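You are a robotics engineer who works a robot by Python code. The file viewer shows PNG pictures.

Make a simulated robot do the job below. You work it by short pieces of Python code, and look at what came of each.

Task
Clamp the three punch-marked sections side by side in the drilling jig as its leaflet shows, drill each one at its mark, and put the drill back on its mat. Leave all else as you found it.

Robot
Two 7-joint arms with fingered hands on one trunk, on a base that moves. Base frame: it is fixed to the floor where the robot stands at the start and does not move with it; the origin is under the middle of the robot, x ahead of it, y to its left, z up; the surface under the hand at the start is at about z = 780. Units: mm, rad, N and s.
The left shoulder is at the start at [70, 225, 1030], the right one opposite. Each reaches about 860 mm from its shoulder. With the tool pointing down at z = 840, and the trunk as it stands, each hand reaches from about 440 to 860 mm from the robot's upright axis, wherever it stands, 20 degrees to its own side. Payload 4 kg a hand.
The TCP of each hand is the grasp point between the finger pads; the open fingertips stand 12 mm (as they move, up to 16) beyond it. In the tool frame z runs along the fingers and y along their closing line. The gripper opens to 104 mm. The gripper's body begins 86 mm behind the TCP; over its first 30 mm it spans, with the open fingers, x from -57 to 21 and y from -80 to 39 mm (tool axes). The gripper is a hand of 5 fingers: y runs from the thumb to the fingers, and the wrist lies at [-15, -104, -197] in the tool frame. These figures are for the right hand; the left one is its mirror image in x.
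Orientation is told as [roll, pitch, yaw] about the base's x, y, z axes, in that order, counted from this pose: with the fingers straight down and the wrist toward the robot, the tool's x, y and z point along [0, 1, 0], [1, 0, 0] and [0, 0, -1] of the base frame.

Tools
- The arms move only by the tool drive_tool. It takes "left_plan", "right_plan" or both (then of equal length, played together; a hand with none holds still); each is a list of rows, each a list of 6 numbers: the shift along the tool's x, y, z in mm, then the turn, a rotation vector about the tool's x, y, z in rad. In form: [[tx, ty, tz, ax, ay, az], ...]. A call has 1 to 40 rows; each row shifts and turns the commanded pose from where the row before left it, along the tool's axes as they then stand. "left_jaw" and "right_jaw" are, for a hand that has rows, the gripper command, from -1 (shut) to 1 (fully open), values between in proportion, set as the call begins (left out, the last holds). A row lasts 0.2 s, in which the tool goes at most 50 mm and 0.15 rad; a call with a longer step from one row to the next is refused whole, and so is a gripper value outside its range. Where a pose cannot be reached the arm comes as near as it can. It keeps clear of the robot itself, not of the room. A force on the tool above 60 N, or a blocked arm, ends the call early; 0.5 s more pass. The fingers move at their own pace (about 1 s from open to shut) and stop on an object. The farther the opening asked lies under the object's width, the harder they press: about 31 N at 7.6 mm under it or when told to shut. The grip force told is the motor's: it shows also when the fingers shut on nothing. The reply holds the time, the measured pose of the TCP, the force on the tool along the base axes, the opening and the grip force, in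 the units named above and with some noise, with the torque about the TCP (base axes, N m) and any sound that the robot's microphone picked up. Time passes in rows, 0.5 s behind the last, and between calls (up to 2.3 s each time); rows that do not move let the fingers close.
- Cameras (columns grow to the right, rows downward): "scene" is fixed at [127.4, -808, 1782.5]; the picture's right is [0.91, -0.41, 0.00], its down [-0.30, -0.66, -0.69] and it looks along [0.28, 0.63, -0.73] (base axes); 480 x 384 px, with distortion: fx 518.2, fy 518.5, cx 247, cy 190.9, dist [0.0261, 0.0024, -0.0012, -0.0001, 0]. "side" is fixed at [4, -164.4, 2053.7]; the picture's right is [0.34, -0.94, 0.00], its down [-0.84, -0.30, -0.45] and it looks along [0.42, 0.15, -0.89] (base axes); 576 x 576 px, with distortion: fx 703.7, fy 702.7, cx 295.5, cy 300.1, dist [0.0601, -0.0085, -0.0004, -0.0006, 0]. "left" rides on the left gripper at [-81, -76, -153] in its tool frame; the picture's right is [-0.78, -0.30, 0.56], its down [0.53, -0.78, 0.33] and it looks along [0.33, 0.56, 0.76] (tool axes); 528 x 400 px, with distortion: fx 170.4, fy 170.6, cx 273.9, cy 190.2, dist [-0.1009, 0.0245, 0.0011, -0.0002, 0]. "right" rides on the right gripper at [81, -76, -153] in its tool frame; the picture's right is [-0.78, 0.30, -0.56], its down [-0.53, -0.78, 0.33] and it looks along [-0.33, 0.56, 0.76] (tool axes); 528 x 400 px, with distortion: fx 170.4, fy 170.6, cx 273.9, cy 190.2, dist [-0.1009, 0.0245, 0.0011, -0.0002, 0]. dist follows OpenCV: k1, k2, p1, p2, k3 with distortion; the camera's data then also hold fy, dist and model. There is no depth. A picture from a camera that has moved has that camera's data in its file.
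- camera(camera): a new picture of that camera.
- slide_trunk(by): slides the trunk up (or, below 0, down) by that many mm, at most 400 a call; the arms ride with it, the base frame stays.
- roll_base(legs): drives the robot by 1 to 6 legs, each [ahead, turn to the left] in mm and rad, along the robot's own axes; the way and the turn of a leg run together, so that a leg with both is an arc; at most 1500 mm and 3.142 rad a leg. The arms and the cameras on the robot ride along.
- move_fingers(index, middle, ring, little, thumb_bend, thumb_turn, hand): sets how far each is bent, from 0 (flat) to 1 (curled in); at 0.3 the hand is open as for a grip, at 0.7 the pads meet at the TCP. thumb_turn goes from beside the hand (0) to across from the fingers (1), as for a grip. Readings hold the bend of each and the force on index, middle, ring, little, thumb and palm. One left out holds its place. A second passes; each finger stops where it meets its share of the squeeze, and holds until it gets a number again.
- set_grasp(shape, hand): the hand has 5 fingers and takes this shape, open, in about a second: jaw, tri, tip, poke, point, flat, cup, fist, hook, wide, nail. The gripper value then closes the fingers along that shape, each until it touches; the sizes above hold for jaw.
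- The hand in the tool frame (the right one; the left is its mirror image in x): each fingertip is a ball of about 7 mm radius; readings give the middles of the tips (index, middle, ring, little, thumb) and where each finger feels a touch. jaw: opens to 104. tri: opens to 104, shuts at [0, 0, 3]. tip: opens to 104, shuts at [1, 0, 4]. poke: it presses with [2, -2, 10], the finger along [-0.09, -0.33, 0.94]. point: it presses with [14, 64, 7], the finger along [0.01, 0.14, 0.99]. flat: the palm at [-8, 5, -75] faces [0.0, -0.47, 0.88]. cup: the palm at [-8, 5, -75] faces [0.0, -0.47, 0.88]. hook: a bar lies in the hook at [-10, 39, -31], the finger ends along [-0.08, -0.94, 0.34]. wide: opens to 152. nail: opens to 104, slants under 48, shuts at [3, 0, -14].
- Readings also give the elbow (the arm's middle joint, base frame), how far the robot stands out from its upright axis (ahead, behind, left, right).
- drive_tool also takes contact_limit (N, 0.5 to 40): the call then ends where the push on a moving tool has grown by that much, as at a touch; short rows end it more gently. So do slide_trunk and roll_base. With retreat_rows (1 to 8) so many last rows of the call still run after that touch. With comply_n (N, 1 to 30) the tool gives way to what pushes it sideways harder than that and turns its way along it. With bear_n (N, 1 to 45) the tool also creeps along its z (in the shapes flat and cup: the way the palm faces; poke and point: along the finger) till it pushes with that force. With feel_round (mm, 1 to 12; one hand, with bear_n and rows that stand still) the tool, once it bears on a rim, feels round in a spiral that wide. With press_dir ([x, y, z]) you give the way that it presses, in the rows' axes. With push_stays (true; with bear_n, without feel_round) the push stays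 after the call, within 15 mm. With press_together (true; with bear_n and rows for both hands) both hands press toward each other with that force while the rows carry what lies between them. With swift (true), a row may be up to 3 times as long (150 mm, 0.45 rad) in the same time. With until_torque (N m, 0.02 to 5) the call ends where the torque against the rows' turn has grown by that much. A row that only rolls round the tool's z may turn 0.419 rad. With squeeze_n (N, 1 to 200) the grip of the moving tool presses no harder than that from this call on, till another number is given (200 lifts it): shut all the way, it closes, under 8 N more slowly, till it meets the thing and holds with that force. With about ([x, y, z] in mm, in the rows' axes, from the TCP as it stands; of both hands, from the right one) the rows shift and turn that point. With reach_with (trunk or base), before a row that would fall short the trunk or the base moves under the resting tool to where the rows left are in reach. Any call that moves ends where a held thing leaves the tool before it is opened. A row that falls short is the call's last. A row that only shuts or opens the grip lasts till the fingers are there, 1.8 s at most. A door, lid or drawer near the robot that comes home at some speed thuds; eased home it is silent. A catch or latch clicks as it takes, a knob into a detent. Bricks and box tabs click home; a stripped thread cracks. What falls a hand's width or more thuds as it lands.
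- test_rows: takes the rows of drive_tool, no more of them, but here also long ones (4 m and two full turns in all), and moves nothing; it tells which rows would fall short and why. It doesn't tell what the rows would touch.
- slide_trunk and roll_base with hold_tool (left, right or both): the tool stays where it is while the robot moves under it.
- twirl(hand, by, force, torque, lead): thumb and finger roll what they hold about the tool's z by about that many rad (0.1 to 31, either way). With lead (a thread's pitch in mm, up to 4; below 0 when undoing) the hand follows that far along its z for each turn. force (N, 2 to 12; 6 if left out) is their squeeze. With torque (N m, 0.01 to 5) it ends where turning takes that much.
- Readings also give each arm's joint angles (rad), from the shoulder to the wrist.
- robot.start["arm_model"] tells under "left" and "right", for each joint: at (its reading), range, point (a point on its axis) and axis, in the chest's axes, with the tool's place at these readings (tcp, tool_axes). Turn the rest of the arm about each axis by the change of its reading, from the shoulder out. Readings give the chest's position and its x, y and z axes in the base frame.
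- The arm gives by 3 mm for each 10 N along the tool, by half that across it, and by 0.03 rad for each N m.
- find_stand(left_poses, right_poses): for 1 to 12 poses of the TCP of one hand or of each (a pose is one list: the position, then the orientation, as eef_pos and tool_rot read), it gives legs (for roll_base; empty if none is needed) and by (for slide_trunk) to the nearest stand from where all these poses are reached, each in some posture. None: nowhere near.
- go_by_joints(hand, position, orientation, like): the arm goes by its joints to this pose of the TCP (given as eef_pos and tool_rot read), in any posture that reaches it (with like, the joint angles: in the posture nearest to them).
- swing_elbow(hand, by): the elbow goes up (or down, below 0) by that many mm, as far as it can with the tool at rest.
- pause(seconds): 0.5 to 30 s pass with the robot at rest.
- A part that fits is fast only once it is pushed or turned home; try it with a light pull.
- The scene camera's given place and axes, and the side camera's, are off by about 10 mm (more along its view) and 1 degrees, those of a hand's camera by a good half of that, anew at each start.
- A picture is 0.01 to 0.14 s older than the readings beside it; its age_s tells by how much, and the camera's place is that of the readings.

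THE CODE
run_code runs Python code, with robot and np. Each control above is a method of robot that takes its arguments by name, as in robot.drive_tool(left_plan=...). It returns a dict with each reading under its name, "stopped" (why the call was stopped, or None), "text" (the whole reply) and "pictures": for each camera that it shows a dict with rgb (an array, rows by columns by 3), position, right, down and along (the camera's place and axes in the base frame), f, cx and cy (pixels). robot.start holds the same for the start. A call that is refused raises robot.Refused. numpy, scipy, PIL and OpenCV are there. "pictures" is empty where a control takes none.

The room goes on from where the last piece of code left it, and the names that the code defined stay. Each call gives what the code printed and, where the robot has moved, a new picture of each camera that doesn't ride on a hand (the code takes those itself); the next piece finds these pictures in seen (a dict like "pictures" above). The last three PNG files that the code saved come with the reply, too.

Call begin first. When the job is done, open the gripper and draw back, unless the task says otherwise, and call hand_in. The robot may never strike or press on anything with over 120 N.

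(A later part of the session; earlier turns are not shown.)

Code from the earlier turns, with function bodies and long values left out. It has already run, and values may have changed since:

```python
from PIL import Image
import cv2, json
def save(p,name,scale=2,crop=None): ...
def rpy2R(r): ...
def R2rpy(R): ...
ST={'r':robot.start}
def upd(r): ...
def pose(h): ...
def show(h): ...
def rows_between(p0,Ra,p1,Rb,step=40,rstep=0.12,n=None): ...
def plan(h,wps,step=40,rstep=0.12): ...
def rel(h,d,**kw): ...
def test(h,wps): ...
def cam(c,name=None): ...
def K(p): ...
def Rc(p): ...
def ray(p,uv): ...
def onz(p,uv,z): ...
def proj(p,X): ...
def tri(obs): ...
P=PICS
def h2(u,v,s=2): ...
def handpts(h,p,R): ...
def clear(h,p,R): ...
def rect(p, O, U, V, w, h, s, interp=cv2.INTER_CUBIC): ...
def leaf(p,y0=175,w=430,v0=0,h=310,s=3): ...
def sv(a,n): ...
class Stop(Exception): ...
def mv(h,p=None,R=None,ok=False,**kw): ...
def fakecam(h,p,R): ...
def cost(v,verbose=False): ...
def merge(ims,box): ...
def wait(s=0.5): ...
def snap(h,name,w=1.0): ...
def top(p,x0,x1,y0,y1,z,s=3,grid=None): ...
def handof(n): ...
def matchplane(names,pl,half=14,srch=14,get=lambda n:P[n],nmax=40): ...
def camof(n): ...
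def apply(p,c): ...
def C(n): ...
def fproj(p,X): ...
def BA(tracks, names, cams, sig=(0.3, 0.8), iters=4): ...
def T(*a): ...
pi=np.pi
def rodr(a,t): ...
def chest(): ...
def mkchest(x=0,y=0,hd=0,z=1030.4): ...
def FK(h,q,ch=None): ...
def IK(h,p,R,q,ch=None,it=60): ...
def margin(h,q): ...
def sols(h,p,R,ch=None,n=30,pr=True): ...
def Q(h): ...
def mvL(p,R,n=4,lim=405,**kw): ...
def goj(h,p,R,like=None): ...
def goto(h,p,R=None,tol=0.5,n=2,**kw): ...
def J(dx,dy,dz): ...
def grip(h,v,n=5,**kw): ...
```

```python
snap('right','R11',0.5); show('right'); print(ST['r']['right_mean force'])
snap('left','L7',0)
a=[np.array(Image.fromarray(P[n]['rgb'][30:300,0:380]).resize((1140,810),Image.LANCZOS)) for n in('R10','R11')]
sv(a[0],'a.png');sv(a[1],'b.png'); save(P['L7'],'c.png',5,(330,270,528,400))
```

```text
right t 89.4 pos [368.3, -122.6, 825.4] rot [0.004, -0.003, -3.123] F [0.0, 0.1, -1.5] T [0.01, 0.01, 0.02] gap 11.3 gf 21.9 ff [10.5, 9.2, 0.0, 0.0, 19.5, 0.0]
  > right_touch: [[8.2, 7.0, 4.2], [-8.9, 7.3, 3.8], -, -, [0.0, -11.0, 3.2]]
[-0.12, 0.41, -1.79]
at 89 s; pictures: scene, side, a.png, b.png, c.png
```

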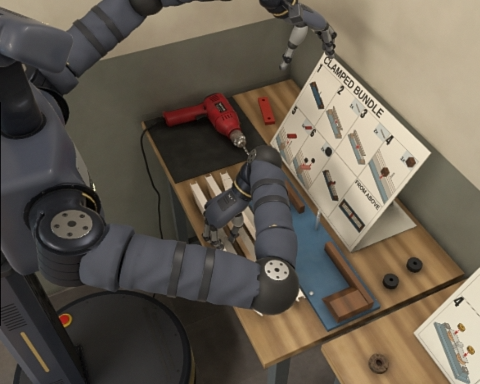

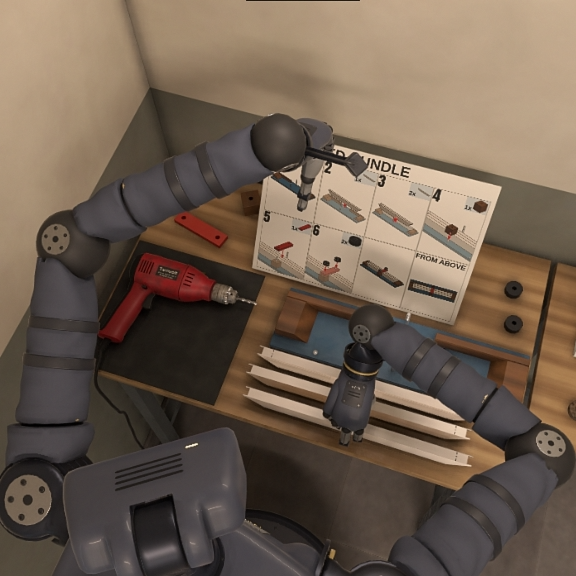

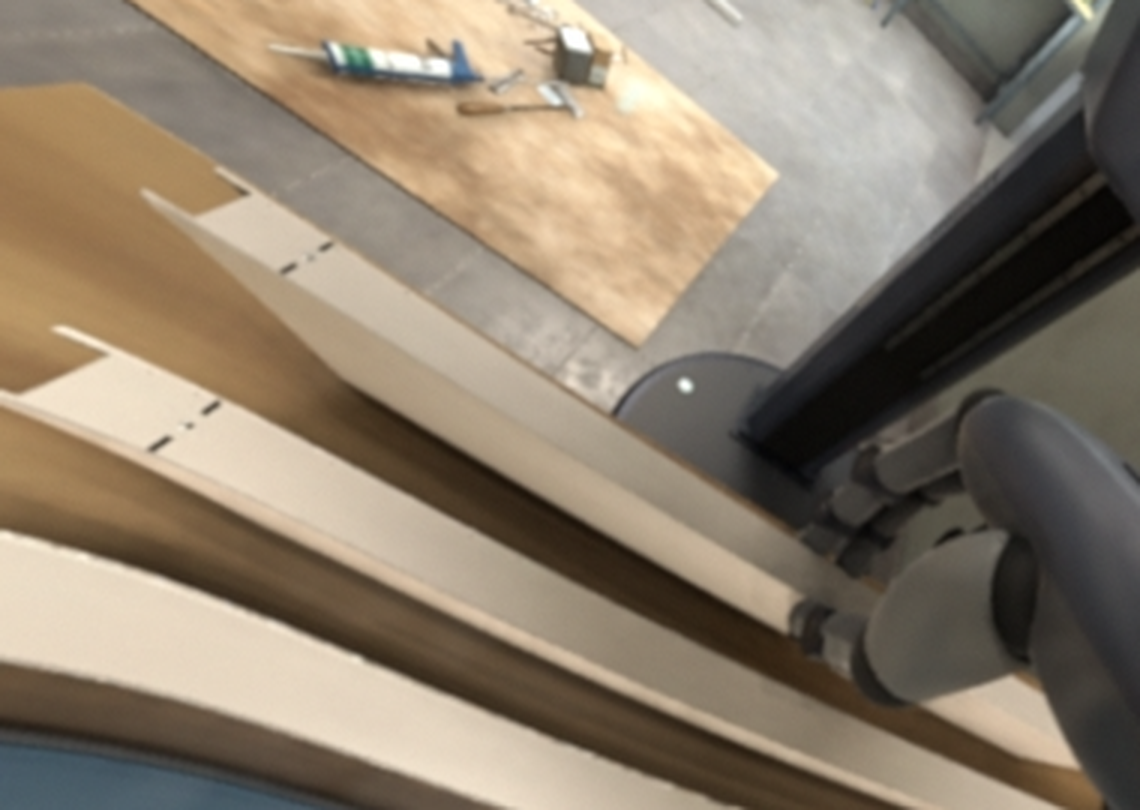

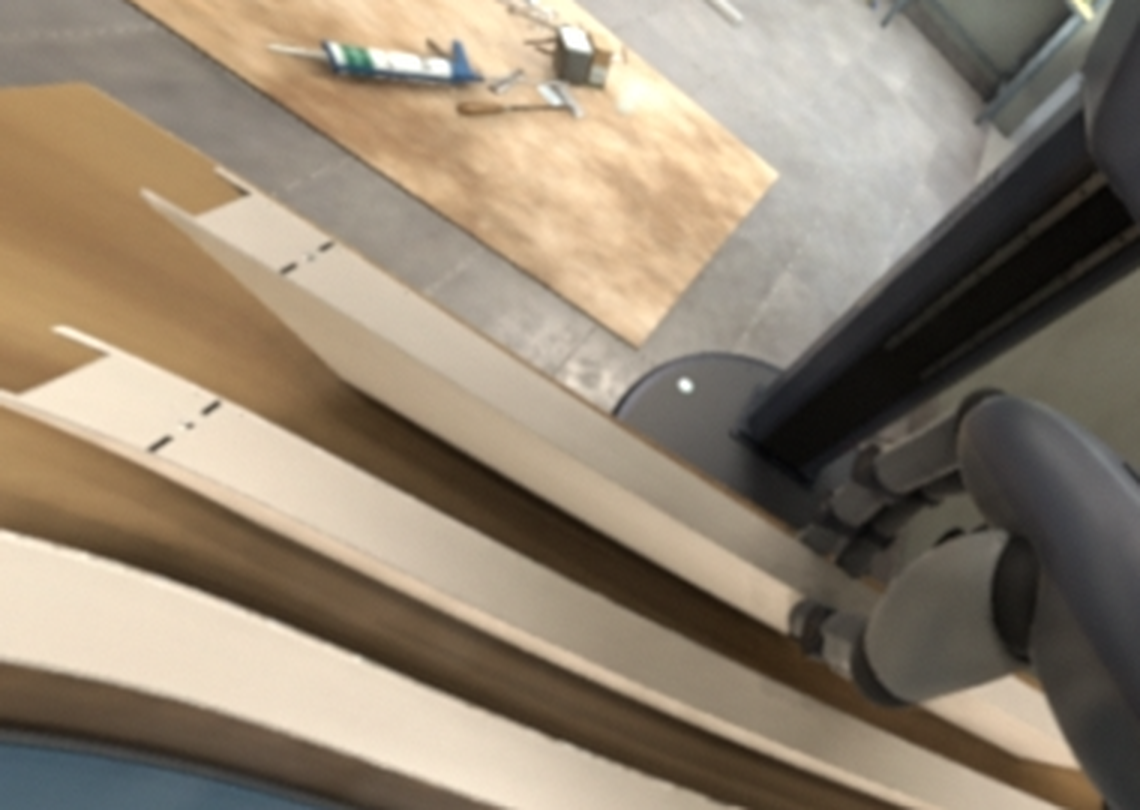

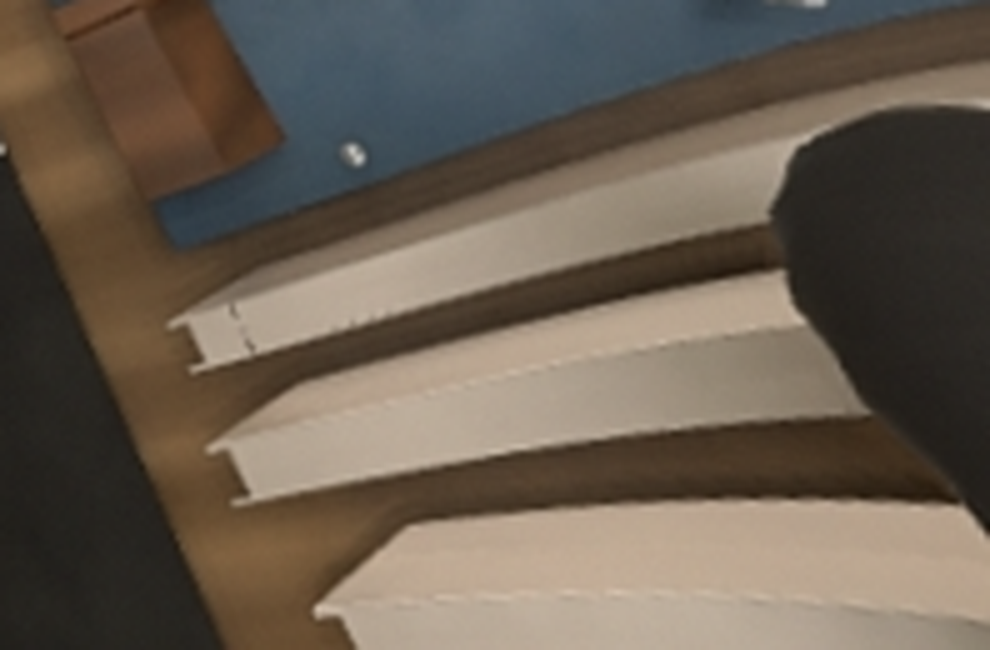

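```python
def crop(n,X,half=20,s=12):
    p=C(n); u,v=proj(p,X)[0]; u0=int(round(u))-half; v0=int(round(v))-half
    im=Image.fromarray(p['rgb']).crop((u0,v0,u0+2*half,v0+2*half)).resize((2*half*s,2*half*s),Image.BICUBIC)
    CROPS.append((n,u0,v0,s,2*half*s)); return np.array(im)
def crops(lst,name='a.png',half=20,s=10,cols=3):
    global CROPS,CCOLS; CROPS=[];CCOLS=cols; ims=[crop(n,X,half,s) for n,X in lst]
    while len(ims)%cols: ims.append(np.zeros_like(ims[0]))
    sv(np.vstack([np.hstack(ims[i:i+cols]) for i in range(0,len(ims),cols)]),name)
def cp(u,v):
    w=CROPS[0][4]; n,u0,v0,s,_=CROPS[int(v//w)*CCOLS+int(u//w)]
    return C(n),(u0+(u%w+.5)/s-.5,v0+(v%w+.5)/s-.5)
def TC(*uv):
    X,e=tri([cp(*a) for a in uv]); print(X.round(1),[tuple(float(y) for y in x) for x in e]); return X
P['s6']=seen['side'];P['c6']=seen['scene']
crops([('R11',(373,-325,826)),('s6',(373,-325,826)),('c6',(373,-325,826)),('L7',(364,79,835)),('s6',(364,79,835)),('c6',(364,79,835))],half=22)
```

```text
at 89 s; pictures: a.png
```

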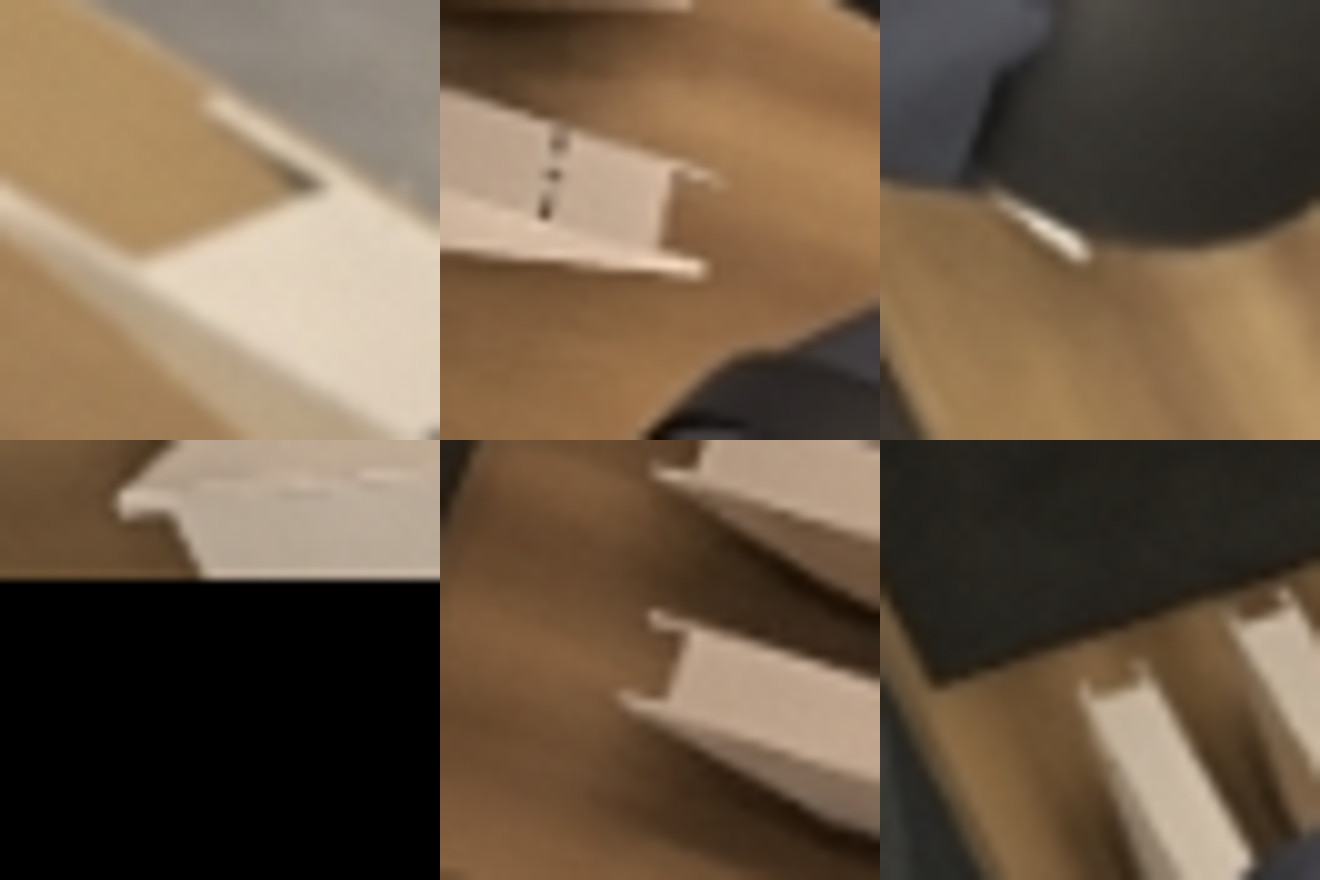

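```python
TC((208,100),(708,271),(1088,258)); TC((120,503),(652,617),(1137,665))
print(pose('right')[0])
```

```text
[ 366.3 -332.1  829. ] [(-2.4, -1.0), (-0.6, -0.2), (-0.2, 0.2)]
[375.1  87.2 821.5] [(-0.3, -0.0), (0.2, 0.2), (0.0, -0.0)]
[ 368.3 -122.6  825.4]
at 89 s; pictures: none, as the robot has not moved
```

```python
def fmean(h,s=0.6):
    r=wait(s); return np.array(r[h+'_mean force'])
for i in range(7):
    rel('right',(0,0,-2),quiet=True); f=fmean('right'); r=ST['r']; print(r['right_eef_pos'],f,r['right_fingertips'][0],r['right_fingertips'][4],r['right_finger forces'])
    if f[2]>2: break
snap('right','R12',0)
sv(np.vstack([top(C('R12'),320,440,-350,110,820,3,20),top(C('R9'),320,440,-350,110,820,3,20)]),'a.png')
save(P['R12'],'b.png',8,(220,170,340,280));save(P['R11'],'c.png',8,(220,170,340,280))
```

```text
[369.0, -122.5, 822.9] [ 0.2  -0.04 -1.49] [7.9, 11.0, 3.8] [0.0, -16.3, 1.9] [10.3, 9.1, 0.1, 0.0, 19.4, 0.0]
[369.5, -123.7, 822.3] [ 0.36  0.12 -1.49] [7.0, 11.8, 4.1] [0.0, -16.3, 1.9] [10.6, 9.5, 0.0, 0.1, 20.0, 0.0]
[367.7, -123.4, 819.7] [ 0.07  0.06 -1.41] [7.0, 11.8, 4.1] [0.0, -16.3, 1.9] [10.6, 9.5, 0.0, 0.0, 20.1, 0.0]
[368.0, -124.4, 818.8] [ 0.29 -0.26  1.36] [7.0, 11.8, 4.1] [0.0, -16.3, 1.9] [10.6, 9.6, 0.0, 0.0, 21.0, 0.1]
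[368.0, -124.4, 818.5] [ 1.03 -0.32  5.1 ] [7.0, 11.8, 4.1] [0.0, -16.3, 1.9] [11.0, 9.7, 0.0, 0.1, 22.0, 0.0]
at 95 s; pictures: scene, side, a.png, b.png, c.png
```

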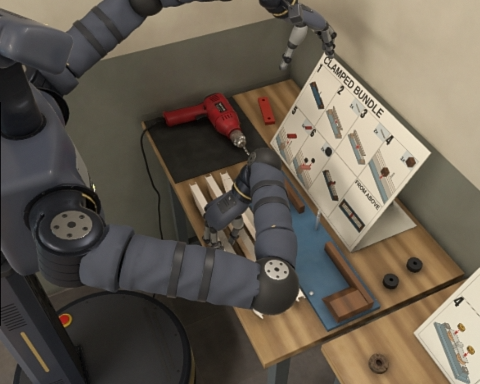

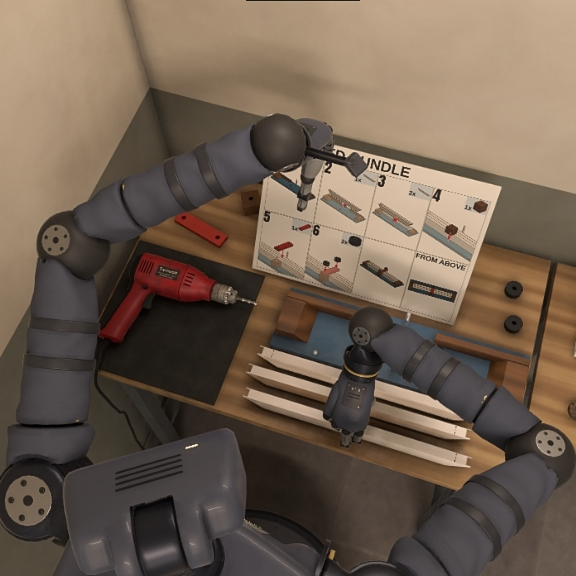

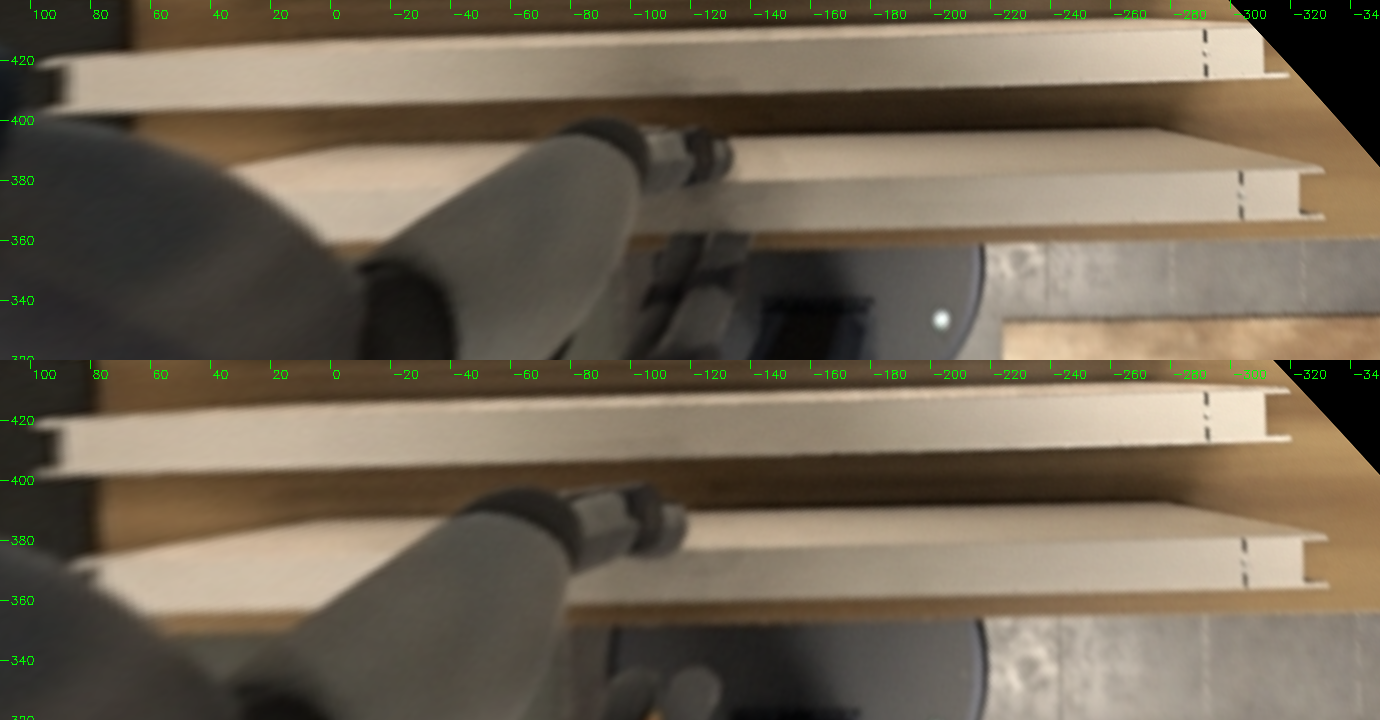

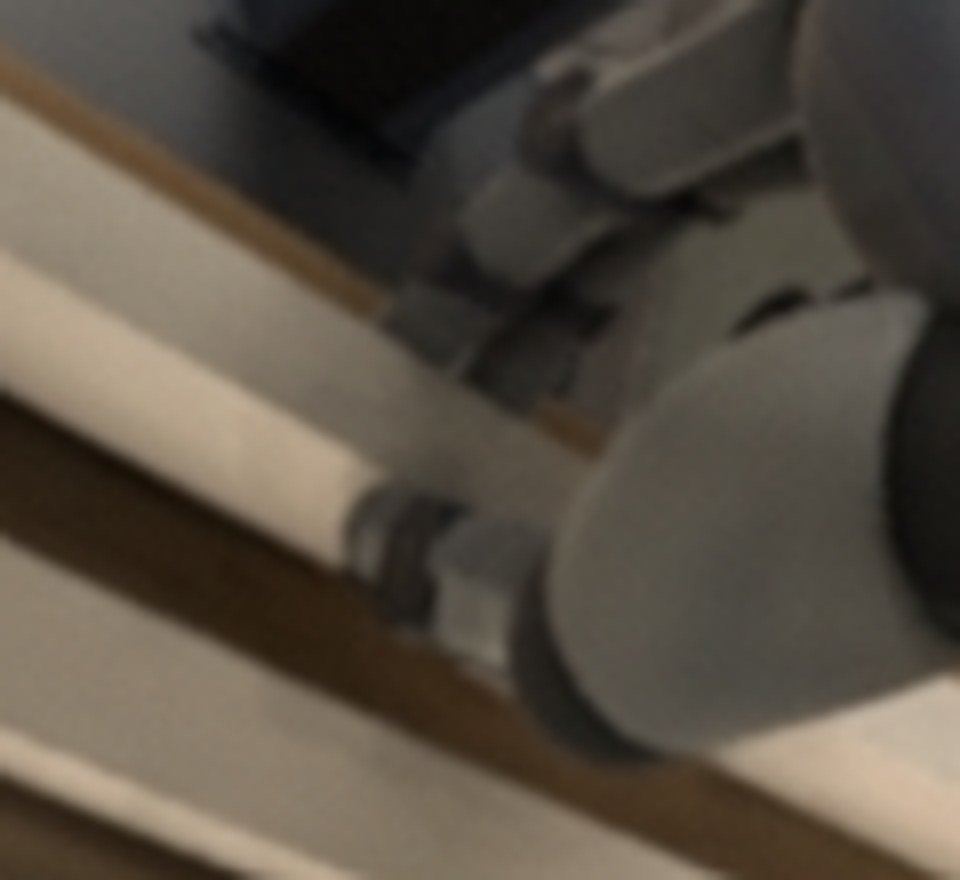

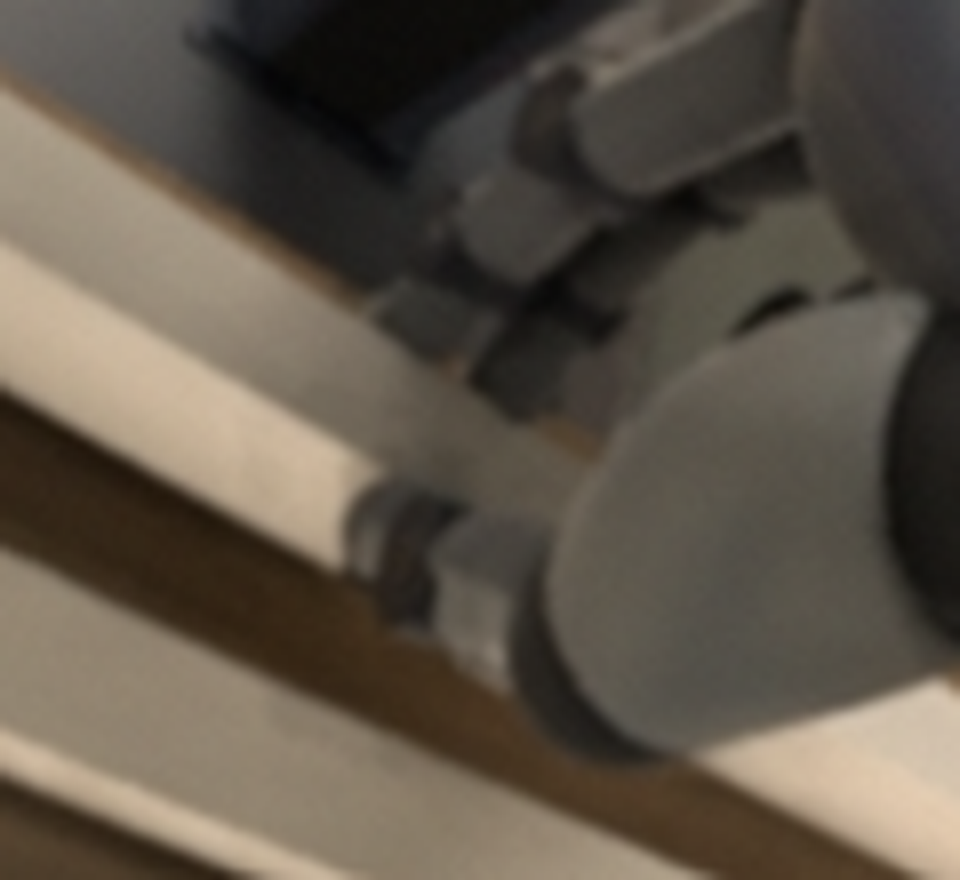

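```python
rel('right',(0,0,1.5),quiet=True)
grip('right',-0.45,5)
r=mv('right',(367.5,-123.4,805),(0,0,pi+0.0215),contact_limit=4,step=5)
grip('right',-1,7,squeeze_n=22)
def flow(a,b,box):
    g=lambda p:cv2.cvtColor(p['rgb'],cv2.COLOR_RGB2GRAY).astype(np.float32)
    x0,y0,x1,y1=box; S=cv2.matchTemplate(g(b)[max(0,y0-25):y1+25,max(0,x0-25):x1+25],g(a)[y0:y1,x0:x1],cv2.TM_CCOEFF_NORMED); j,i=np.unravel_index(S.argmax(),S.shape); return i+max(0,x0-25)-x0,j+max(0,y0-25)-y0,round(float(S.max()),2)
a=snap('right','R13',0.5); u,v=proj(C('R13'),(375.5,-304,820))[0].astype(int); box=(u-10,v-8,u+10,v+8)
for i in range(5):
    rel('right',(0,0,3),quiet=True); f=fmean('right'); r=ST['r']; b=snap('right','R14',0); print(r['right_eef_pos'],f,flow(a,b,box),r['right_fingertips'][0],r['right_fingertips'][4],r['right_finger forces'])
save(a,'a.png',2);save(b,'b.png',2)
```

```text
right t 98.7 pos [368.4, -123.2, 820.8] rot [0.004, -0.003, -3.123] F [-0.3, 0.4, -0.4] T [-0.01, -0.04, 0.0] gap 27.9 gf 0.1 ff [0.0, 0.0, 0.1, 0.0, 0.0, 0.0]
[0.58, 0.59, 0.95, 0.96, 0.59, 1.0] [[8.9, 20.7, 5.1], [-8.6, 20.9, 3.4], [-24.5, -6.5, -55.7], [-37.0, -7.8, -61.5], [-0.6, -22.9, 3.4]]
right t 100.0 pos [368.5, -123.8, 802.6] rot [-0.006, -0.001, -3.115] F [-0.1, 1.1, 0.3] T [-0.02, -0.03, 0.0] gap 27.5 gf 0.1 ff [0.0, 0.0, 0.1, 0.1, 0.3, 0.0]
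  > right_touch: [-, -, -, -, [0.5, -41.2, -17.9]]
right t 102.2 pos [368.5, -123.9, 803.0] rot [-0.006, -0.003, -3.116] F [0.4, 0.6, -0.3] T [0.0, 0.0, 0.02] gap 7.4 gf 21.5 ff [12.8, 9.5, 0.1, 0.0, 22.6, 0.0]
  > right_touch: [[8.7, 4.4, 5.1], [-9.7, 4.0, 3.3], -, -, [0.1, -13.7, 3.2]]
[0.68, 0.69, 1.0, 1.0, 0.62, 1.0] [[9.5, 7.5, 5.2], [-10.0, 9.9, 2.7], [-24.9, -7.5, -64.2], [-36.1, -6.8, -68.8], [-0.1, -18.4, 3.4]]
[368.2, -122.9, 805.0] [ 0.27  0.16 -1.72] (np.int64(-4), np.int64(3), 0.96) [9.5, 7.5, 5.2] [-0.1, -18.4, 3.4] [12.1, 10.1, 0.0, 0.0, 22.0, 0.1]
[367.4, -123.4, 809.3] [ 0.13 -0.16 -1.91] (np.int64(23), np.int64(-6), 0.85) [5.2, 9.4, 4.3] [-0.1, -18.4, 3.4] [13.3, 10.0, 0.0, 0.0, 22.2, 0.1]
[366.5, -122.5, 813.7] [ 0.09  0.15 -1.87] (np.int64(1), np.int64(12), 0.97) [9.5, 7.8, 5.0] [-3.3, -18.5, 3.5] [11.6, 10.7, 0.0, 0.1, 22.2, 0.0]
[367.6, -122.5, 815.5] [-0.13 -0.14 -1.91] (np.int64(13), np.int64(2), 0.9) [7.1, 9.0, 5.2] [-1.3, -18.0, 2.8] [12.0, 9.2, 0.0, 0.0, 21.0, 0.0]
[367.7, -123.1, 817.6] [-0.03 -0.06 -1.5 ] (np.int64(18), np.int64(-10), 0.63) [4.9, 9.2, 5.2] [0.9, -17.8, 3.2] [12.1, 9.1, 0.0, 0.0, 21.1, 0.1]
at 109 s; pictures: scene, side, a.png, b.png
```

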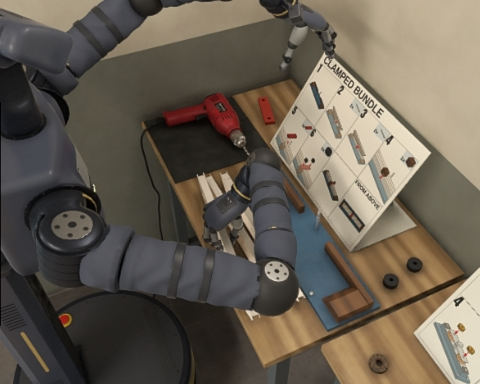

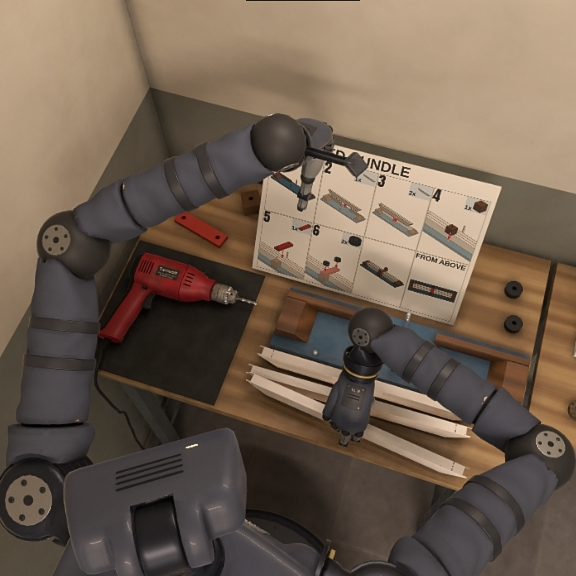

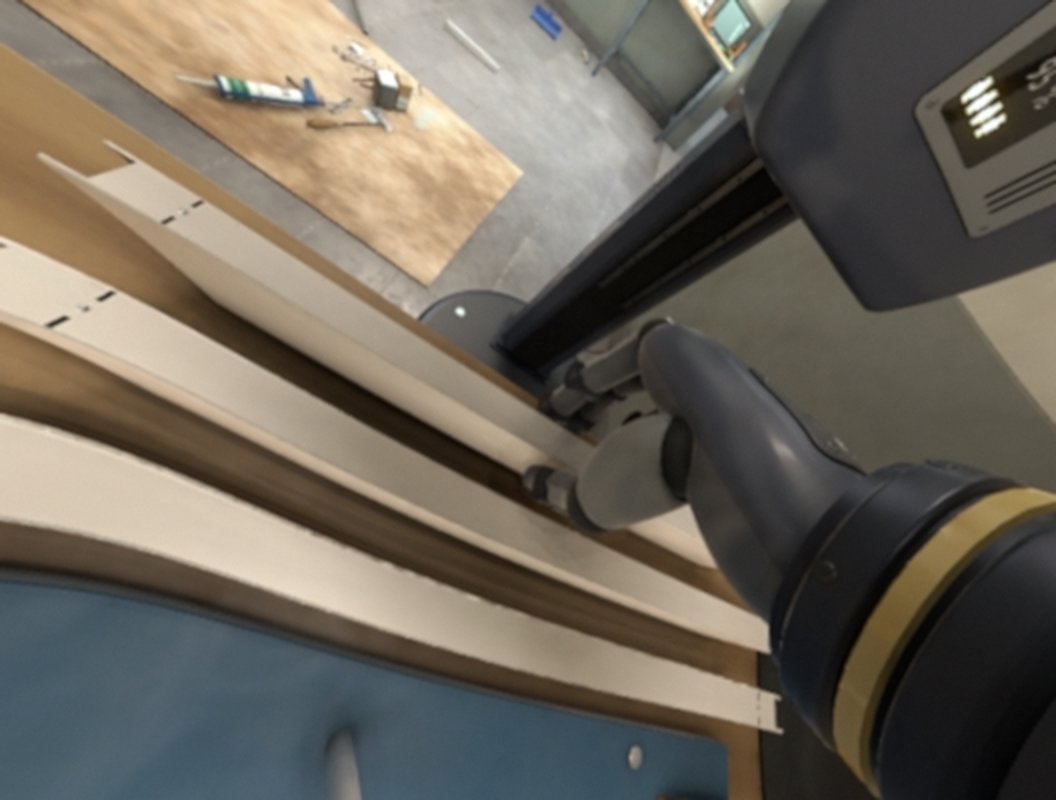

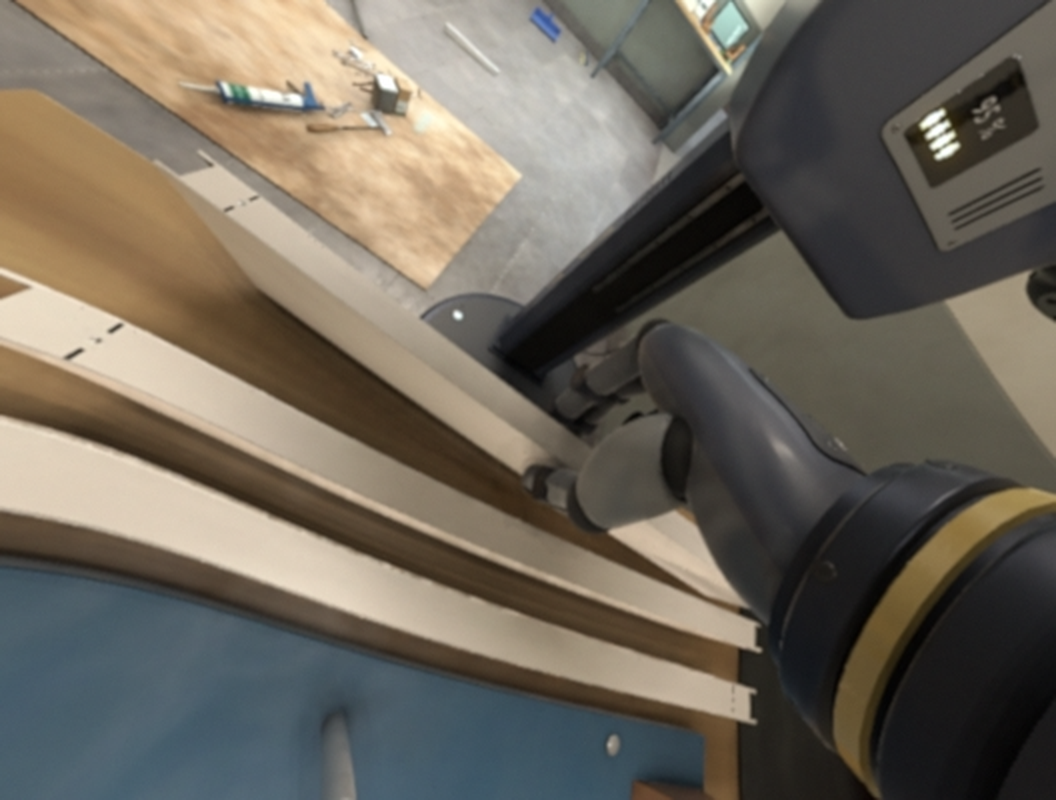

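```python
def markpx(p):
    # darkest dashes near expected place -> location of the marked end in the hand picture
    g=cv2.cvtColor(p['rgb'],cv2.COLOR_RGB2GRAY).astype(np.float32); t=cv2.cvtColor(P['R14']['rgb'],cv2.COLOR_RGB2GRAY).astype(np.float32)[96:108,111:131]
    S=cv2.matchTemplate(g[60:140,60:170],t,cv2.TM_CCOEFF_NORMED); j,i=np.unravel_index(S.argmax(),S.shape); return int(i+70),int(j+66),round(float(S.max()),2)
for i in range(6):
    r=wait(0.5); print(r['time'],markpx(cam('right')),r['right_fingertips'][0],r['right_finger forces'],r['right_finger_gap'])
grip('right',-1,5,squeeze_n=9)
for i in range(6):
    r=wait(0.5); print(r['time'],markpx(cam('right')),r['right_fingertips'][0],r['right_finger forces'],r['right_finger_gap'])
save(snap('right','R15',0),'a.png',2)
```

```text
109.6 (96, 112, 0.78) [5.3, 7.8, 4.4] [11.5, 11.7, 0.1, 0.0, 22.3, 0.0] 6.7
110.1 (75, 127, 0.68) [5.9, 7.1, 3.5] [12.8, 14.0, 0.0, 0.1, 23.3, 0.0] 6.0
110.6 (135, 110, 0.58) [9.8, 6.4, 2.8] [7.2, 13.1, 0.0, 0.0, 20.4, 0.1] 6.5
111.1 (79, 122, 0.68) [9.8, 6.4, 2.8] [9.5, 11.8, 0.1, 0.0, 21.3, 0.1] 6.5
111.6 (90, 113, 0.76) [10.6, 8.1, 4.7] [11.5, 10.1, 0.0, 0.0, 21.5, 0.0] 6.6
112.1 (102, 98, 0.91) [10.7, 8.2, 5.0] [11.2, 9.7, 0.1, 0.0, 20.8, 0.0] 5.9
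right t 113.4 pos [367.7, -123.1, 817.6] rot [-0.006, -0.003, -3.115] F [-0.6, -0.5, -0.8] T [-0.01, 0.01, -0.02] gap 8.3 gf 9.4 ff [5.7, 4.4, 0.0, 0.0, 9.8, 0.0]
  > right_touch: [[10.9, 4.9, 3.8], [-8.8, 4.4, 3.7], -, -, [1.1, -13.8, 3.9]]
[0.67, 0.69, 1.0, 1.0, 0.62, 1.0] [[9.5, 9.9, 5.8], [-9.0, 8.8, 4.4], [-24.8, -4.4, -66.9], [-37.7, -5.5, -70.9], [1.0, -20.6, 3.3]]
113.9 (100, 103, 0.87) [9.5, 9.9, 5.8] [5.7, 4.2, 0.0, 0.1, 9.8, 0.0] 8.8
114.4 (100, 103, 0.87) [9.5, 9.9, 5.8] [5.7, 4.2, 0.0, 0.0, 9.8, 0.0] 8.8
115.0 (85, 108, 0.8) [9.5, 7.3, 5.8] [5.0, 4.4, 0.0, 0.0, 9.3, 0.0] 8.5
115.5 (86, 107, 0.78) [9.5, 7.3, 5.8] [5.0, 4.4, 0.1, 0.1, 9.4, 0.0] 8.5
116.0 (85, 107, 0.8) [9.5, 7.3, 5.8] [5.0, 4.5, 0.1, 0.0, 9.2, 0.0] 8.5
116.5 (95, 102, 0.86) [10.2, 8.7, 5.1] [5.8, 4.0, 0.0, 0.0, 9.7, 0.0] 8.6
at 116 s; pictures: scene, side, a.png
```

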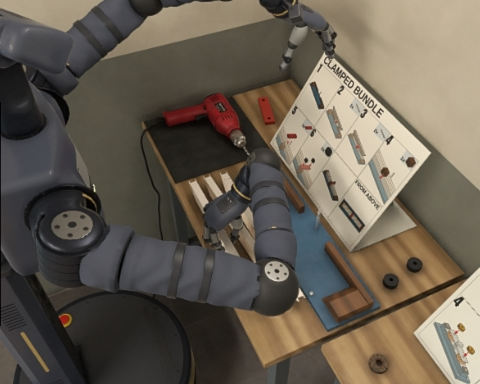

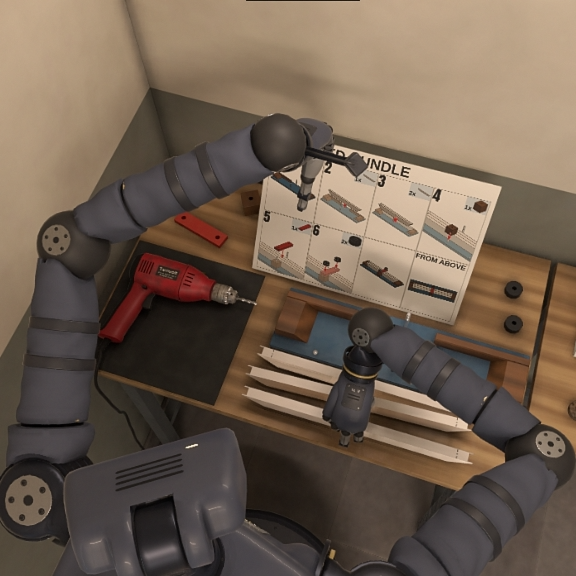

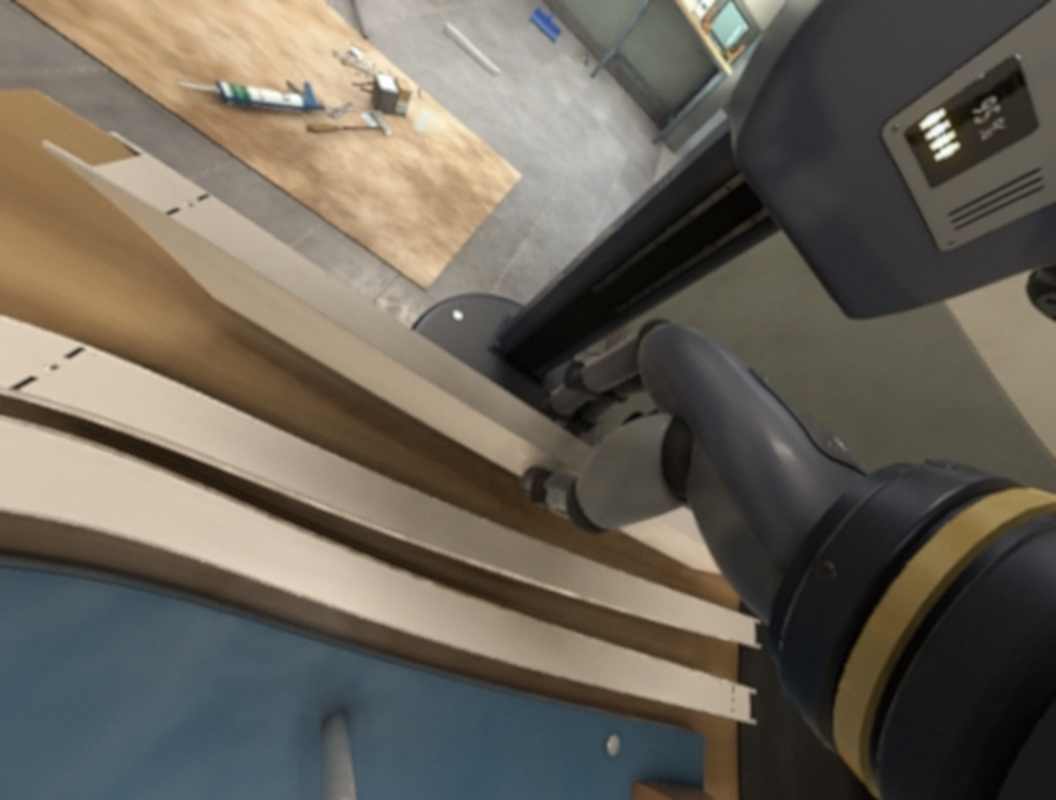

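```python
def fing(h,**k):
    r=upd(robot.move_fingers(hand=h,**k)); print(r[h+'_bend'],r[h+'_finger forces'],r[h+'_fingertips']); 
fing('right',index=0.72,middle=0.72,thumb_bend=0.68)
for i in range(10):
    r=wait(0.5); print(r['time'],markpx(cam('right')),r['right_fingertips'][0],r['right_finger forces'],r['right_finger_gap'],r['right_mean force'])
save(snap('right','R16',0),'a.png',2)
```

```text
[0.66, 0.71, 1.0, 1.0, 0.61, 1.0] [0.1, 2.5, 0.0, 0.0, 2.5, 0.0] [[9.0, 9.8, 4.4], [-11.0, 6.0, 2.5], [-24.8, -4.4, -66.9], [-37.7, -5.5, -70.9], [-0.3, -23.2, 4.3]]
117.9 (122, 108, 0.91) [9.0, 9.8, 4.4] [0.1, 2.5, 0.0, 0.1, 2.5, 0.1] 19.0 [-0.03, 0.11, -2.11]
118.4 (122, 108, 0.92) [9.0, 9.8, 4.4] [0.2, 2.5, 0.0, 0.0, 2.5, 0.0] 19.0 [-0.38, 0.03, -1.73]
118.9 (122, 108, 0.91) [9.0, 9.8, 4.4] [0.0, 2.6, 0.0, 0.1, 2.4, 0.0] 19.0 [-0.38, 0.2, -1.81]
119.4 (122, 108, 0.92) [9.0, 9.8, 4.4] [0.2, 2.5, 0.1, 0.0, 2.5, 0.0] 19.0 [0.06, 0.14, -1.27]
119.9 (122, 108, 0.92) [9.0, 9.8, 4.4] [0.1, 2.5, 0.0, 0.1, 2.5, 0.0] 19.0 [-0.33, 0.0, -1.96]
120.4 (122, 108, 0.92) [9.0, 9.8, 4.4] [0.1, 2.6, 0.0, 0.1, 2.4, 0.1] 19.0 [-0.14, 0.34, -1.76]
120.9 (122, 108, 0.92) [9.0, 9.8, 4.4] [0.0, 2.5, 0.0, 0.0, 2.5, 0.1] 19.0 [0.09, -0.08, -1.06]
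121.4 (122, 108, 0.92) [9.0, 9.8, 4.4] [0.1, 2.5, 0.0, 0.2, 2.5, 0.0] 19.0 [-0.31, -0.16, -1.33]
122.0 (122, 108, 0.92) [9.0, 9.8, 4.4] [0.1, 2.5, 0.0, 0.0, 2.5, 0.0] 19.0 [-0.16, -0.06, -1.58]
122.5 (122, 108, 0.92) [9.0, 9.8, 4.4] [0.2, 2.5, 0.0, 0.0, 2.5, 0.1] 19.0 [-0.1, -0.08, -1.66]
at 122 s; pictures: scene, side, a.png
```

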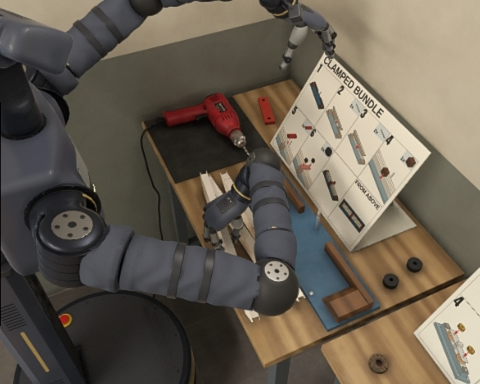

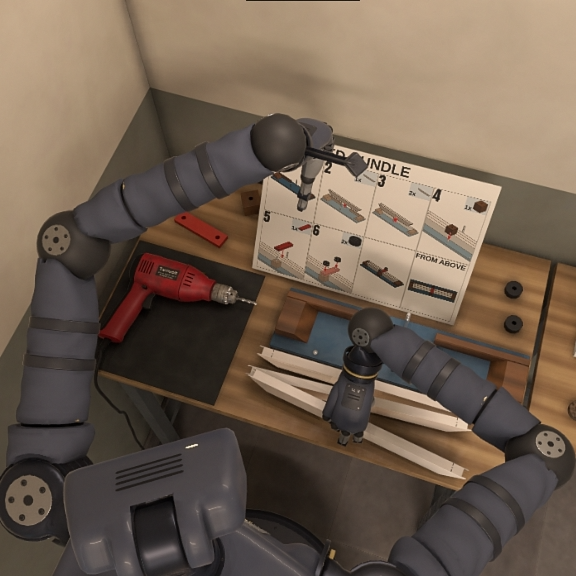

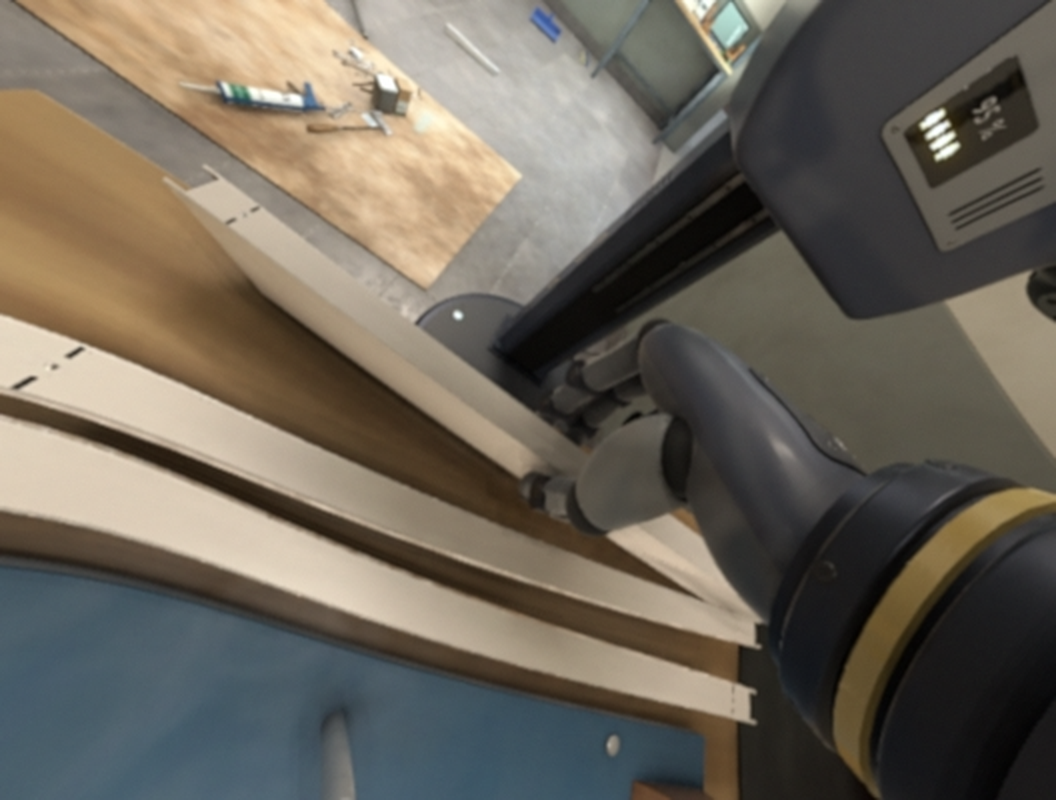

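```python
grip('right',-1,6,squeeze_n=7)
print(markpx(cam('right')))
for i in range(8):
    rel('right',(0,0,-2.5),quiet=True); f=fmean('right'); r=ST['r']; print(r['right_eef_pos'],f,markpx(cam('right')),r['right_finger forces'])
    if f[2]>-0.3: break
snap('right','R17',0); P['s7']=cam('side')
sv(np.vstack([top(C('R17'),320,480,-350,110,820,3,20),top(C('s7'),320,480,-350,110,820,3,20)]),'a.png')
```

```text
right t 123.9 pos [367.7, -123.1, 817.6] rot [-0.006, -0.003, -3.115] F [-0.6, 0.5, -1.4] T [-0.04, 0.0, 0.01] gap 9.3 gf 7.5 ff [3.6, 4.1, 0.1, 0.1, 7.9, 0.1]
  > right_touch: [[7.6, 4.4, 4.1], [-8.3, 2.5, 3.7], -, -, [0.4, -14.7, 3.9]]
[0.68, 0.7, 1.0, 1.0, 0.62, 1.0] [[8.8, 8.9, 3.6], [-7.8, 7.7, 3.3], [-25.3, -4.9, -63.7], [-35.8, -6.2, -68.5], [0.9, -20.6, 4.6]]
(108, 103, 0.9)
[367.8, -122.7, 815.6] [ 0.    0.07 -1.45] (112, 108, 0.96) [3.4, 4.4, 0.1, 0.0, 7.5, 0.0]
[367.8, -122.7, 812.4] [-0.55  0.34 -1.8 ] (111, 105, 0.97) [3.3, 4.3, 0.0, 0.0, 7.5, 0.0]
[368.4, -122.0, 809.3] [ 0.62  0.21 -1.77] (116, 100, 0.98) [3.8, 3.5, 0.0, 0.0, 7.1, 0.1]
[367.5, -122.9, 806.0] [-0.32 -0.2  -1.64] (115, 98, 0.92) [3.9, 3.5, 0.0, 0.0, 7.2, 0.0]
[366.7, -123.2, 805.5] [0.34 0.56 0.12] (116, 96, 0.92) [3.9, 3.3, 0.0, 0.0, 7.7, 0.0]
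at 130 s; pictures: scene, side, a.png
```

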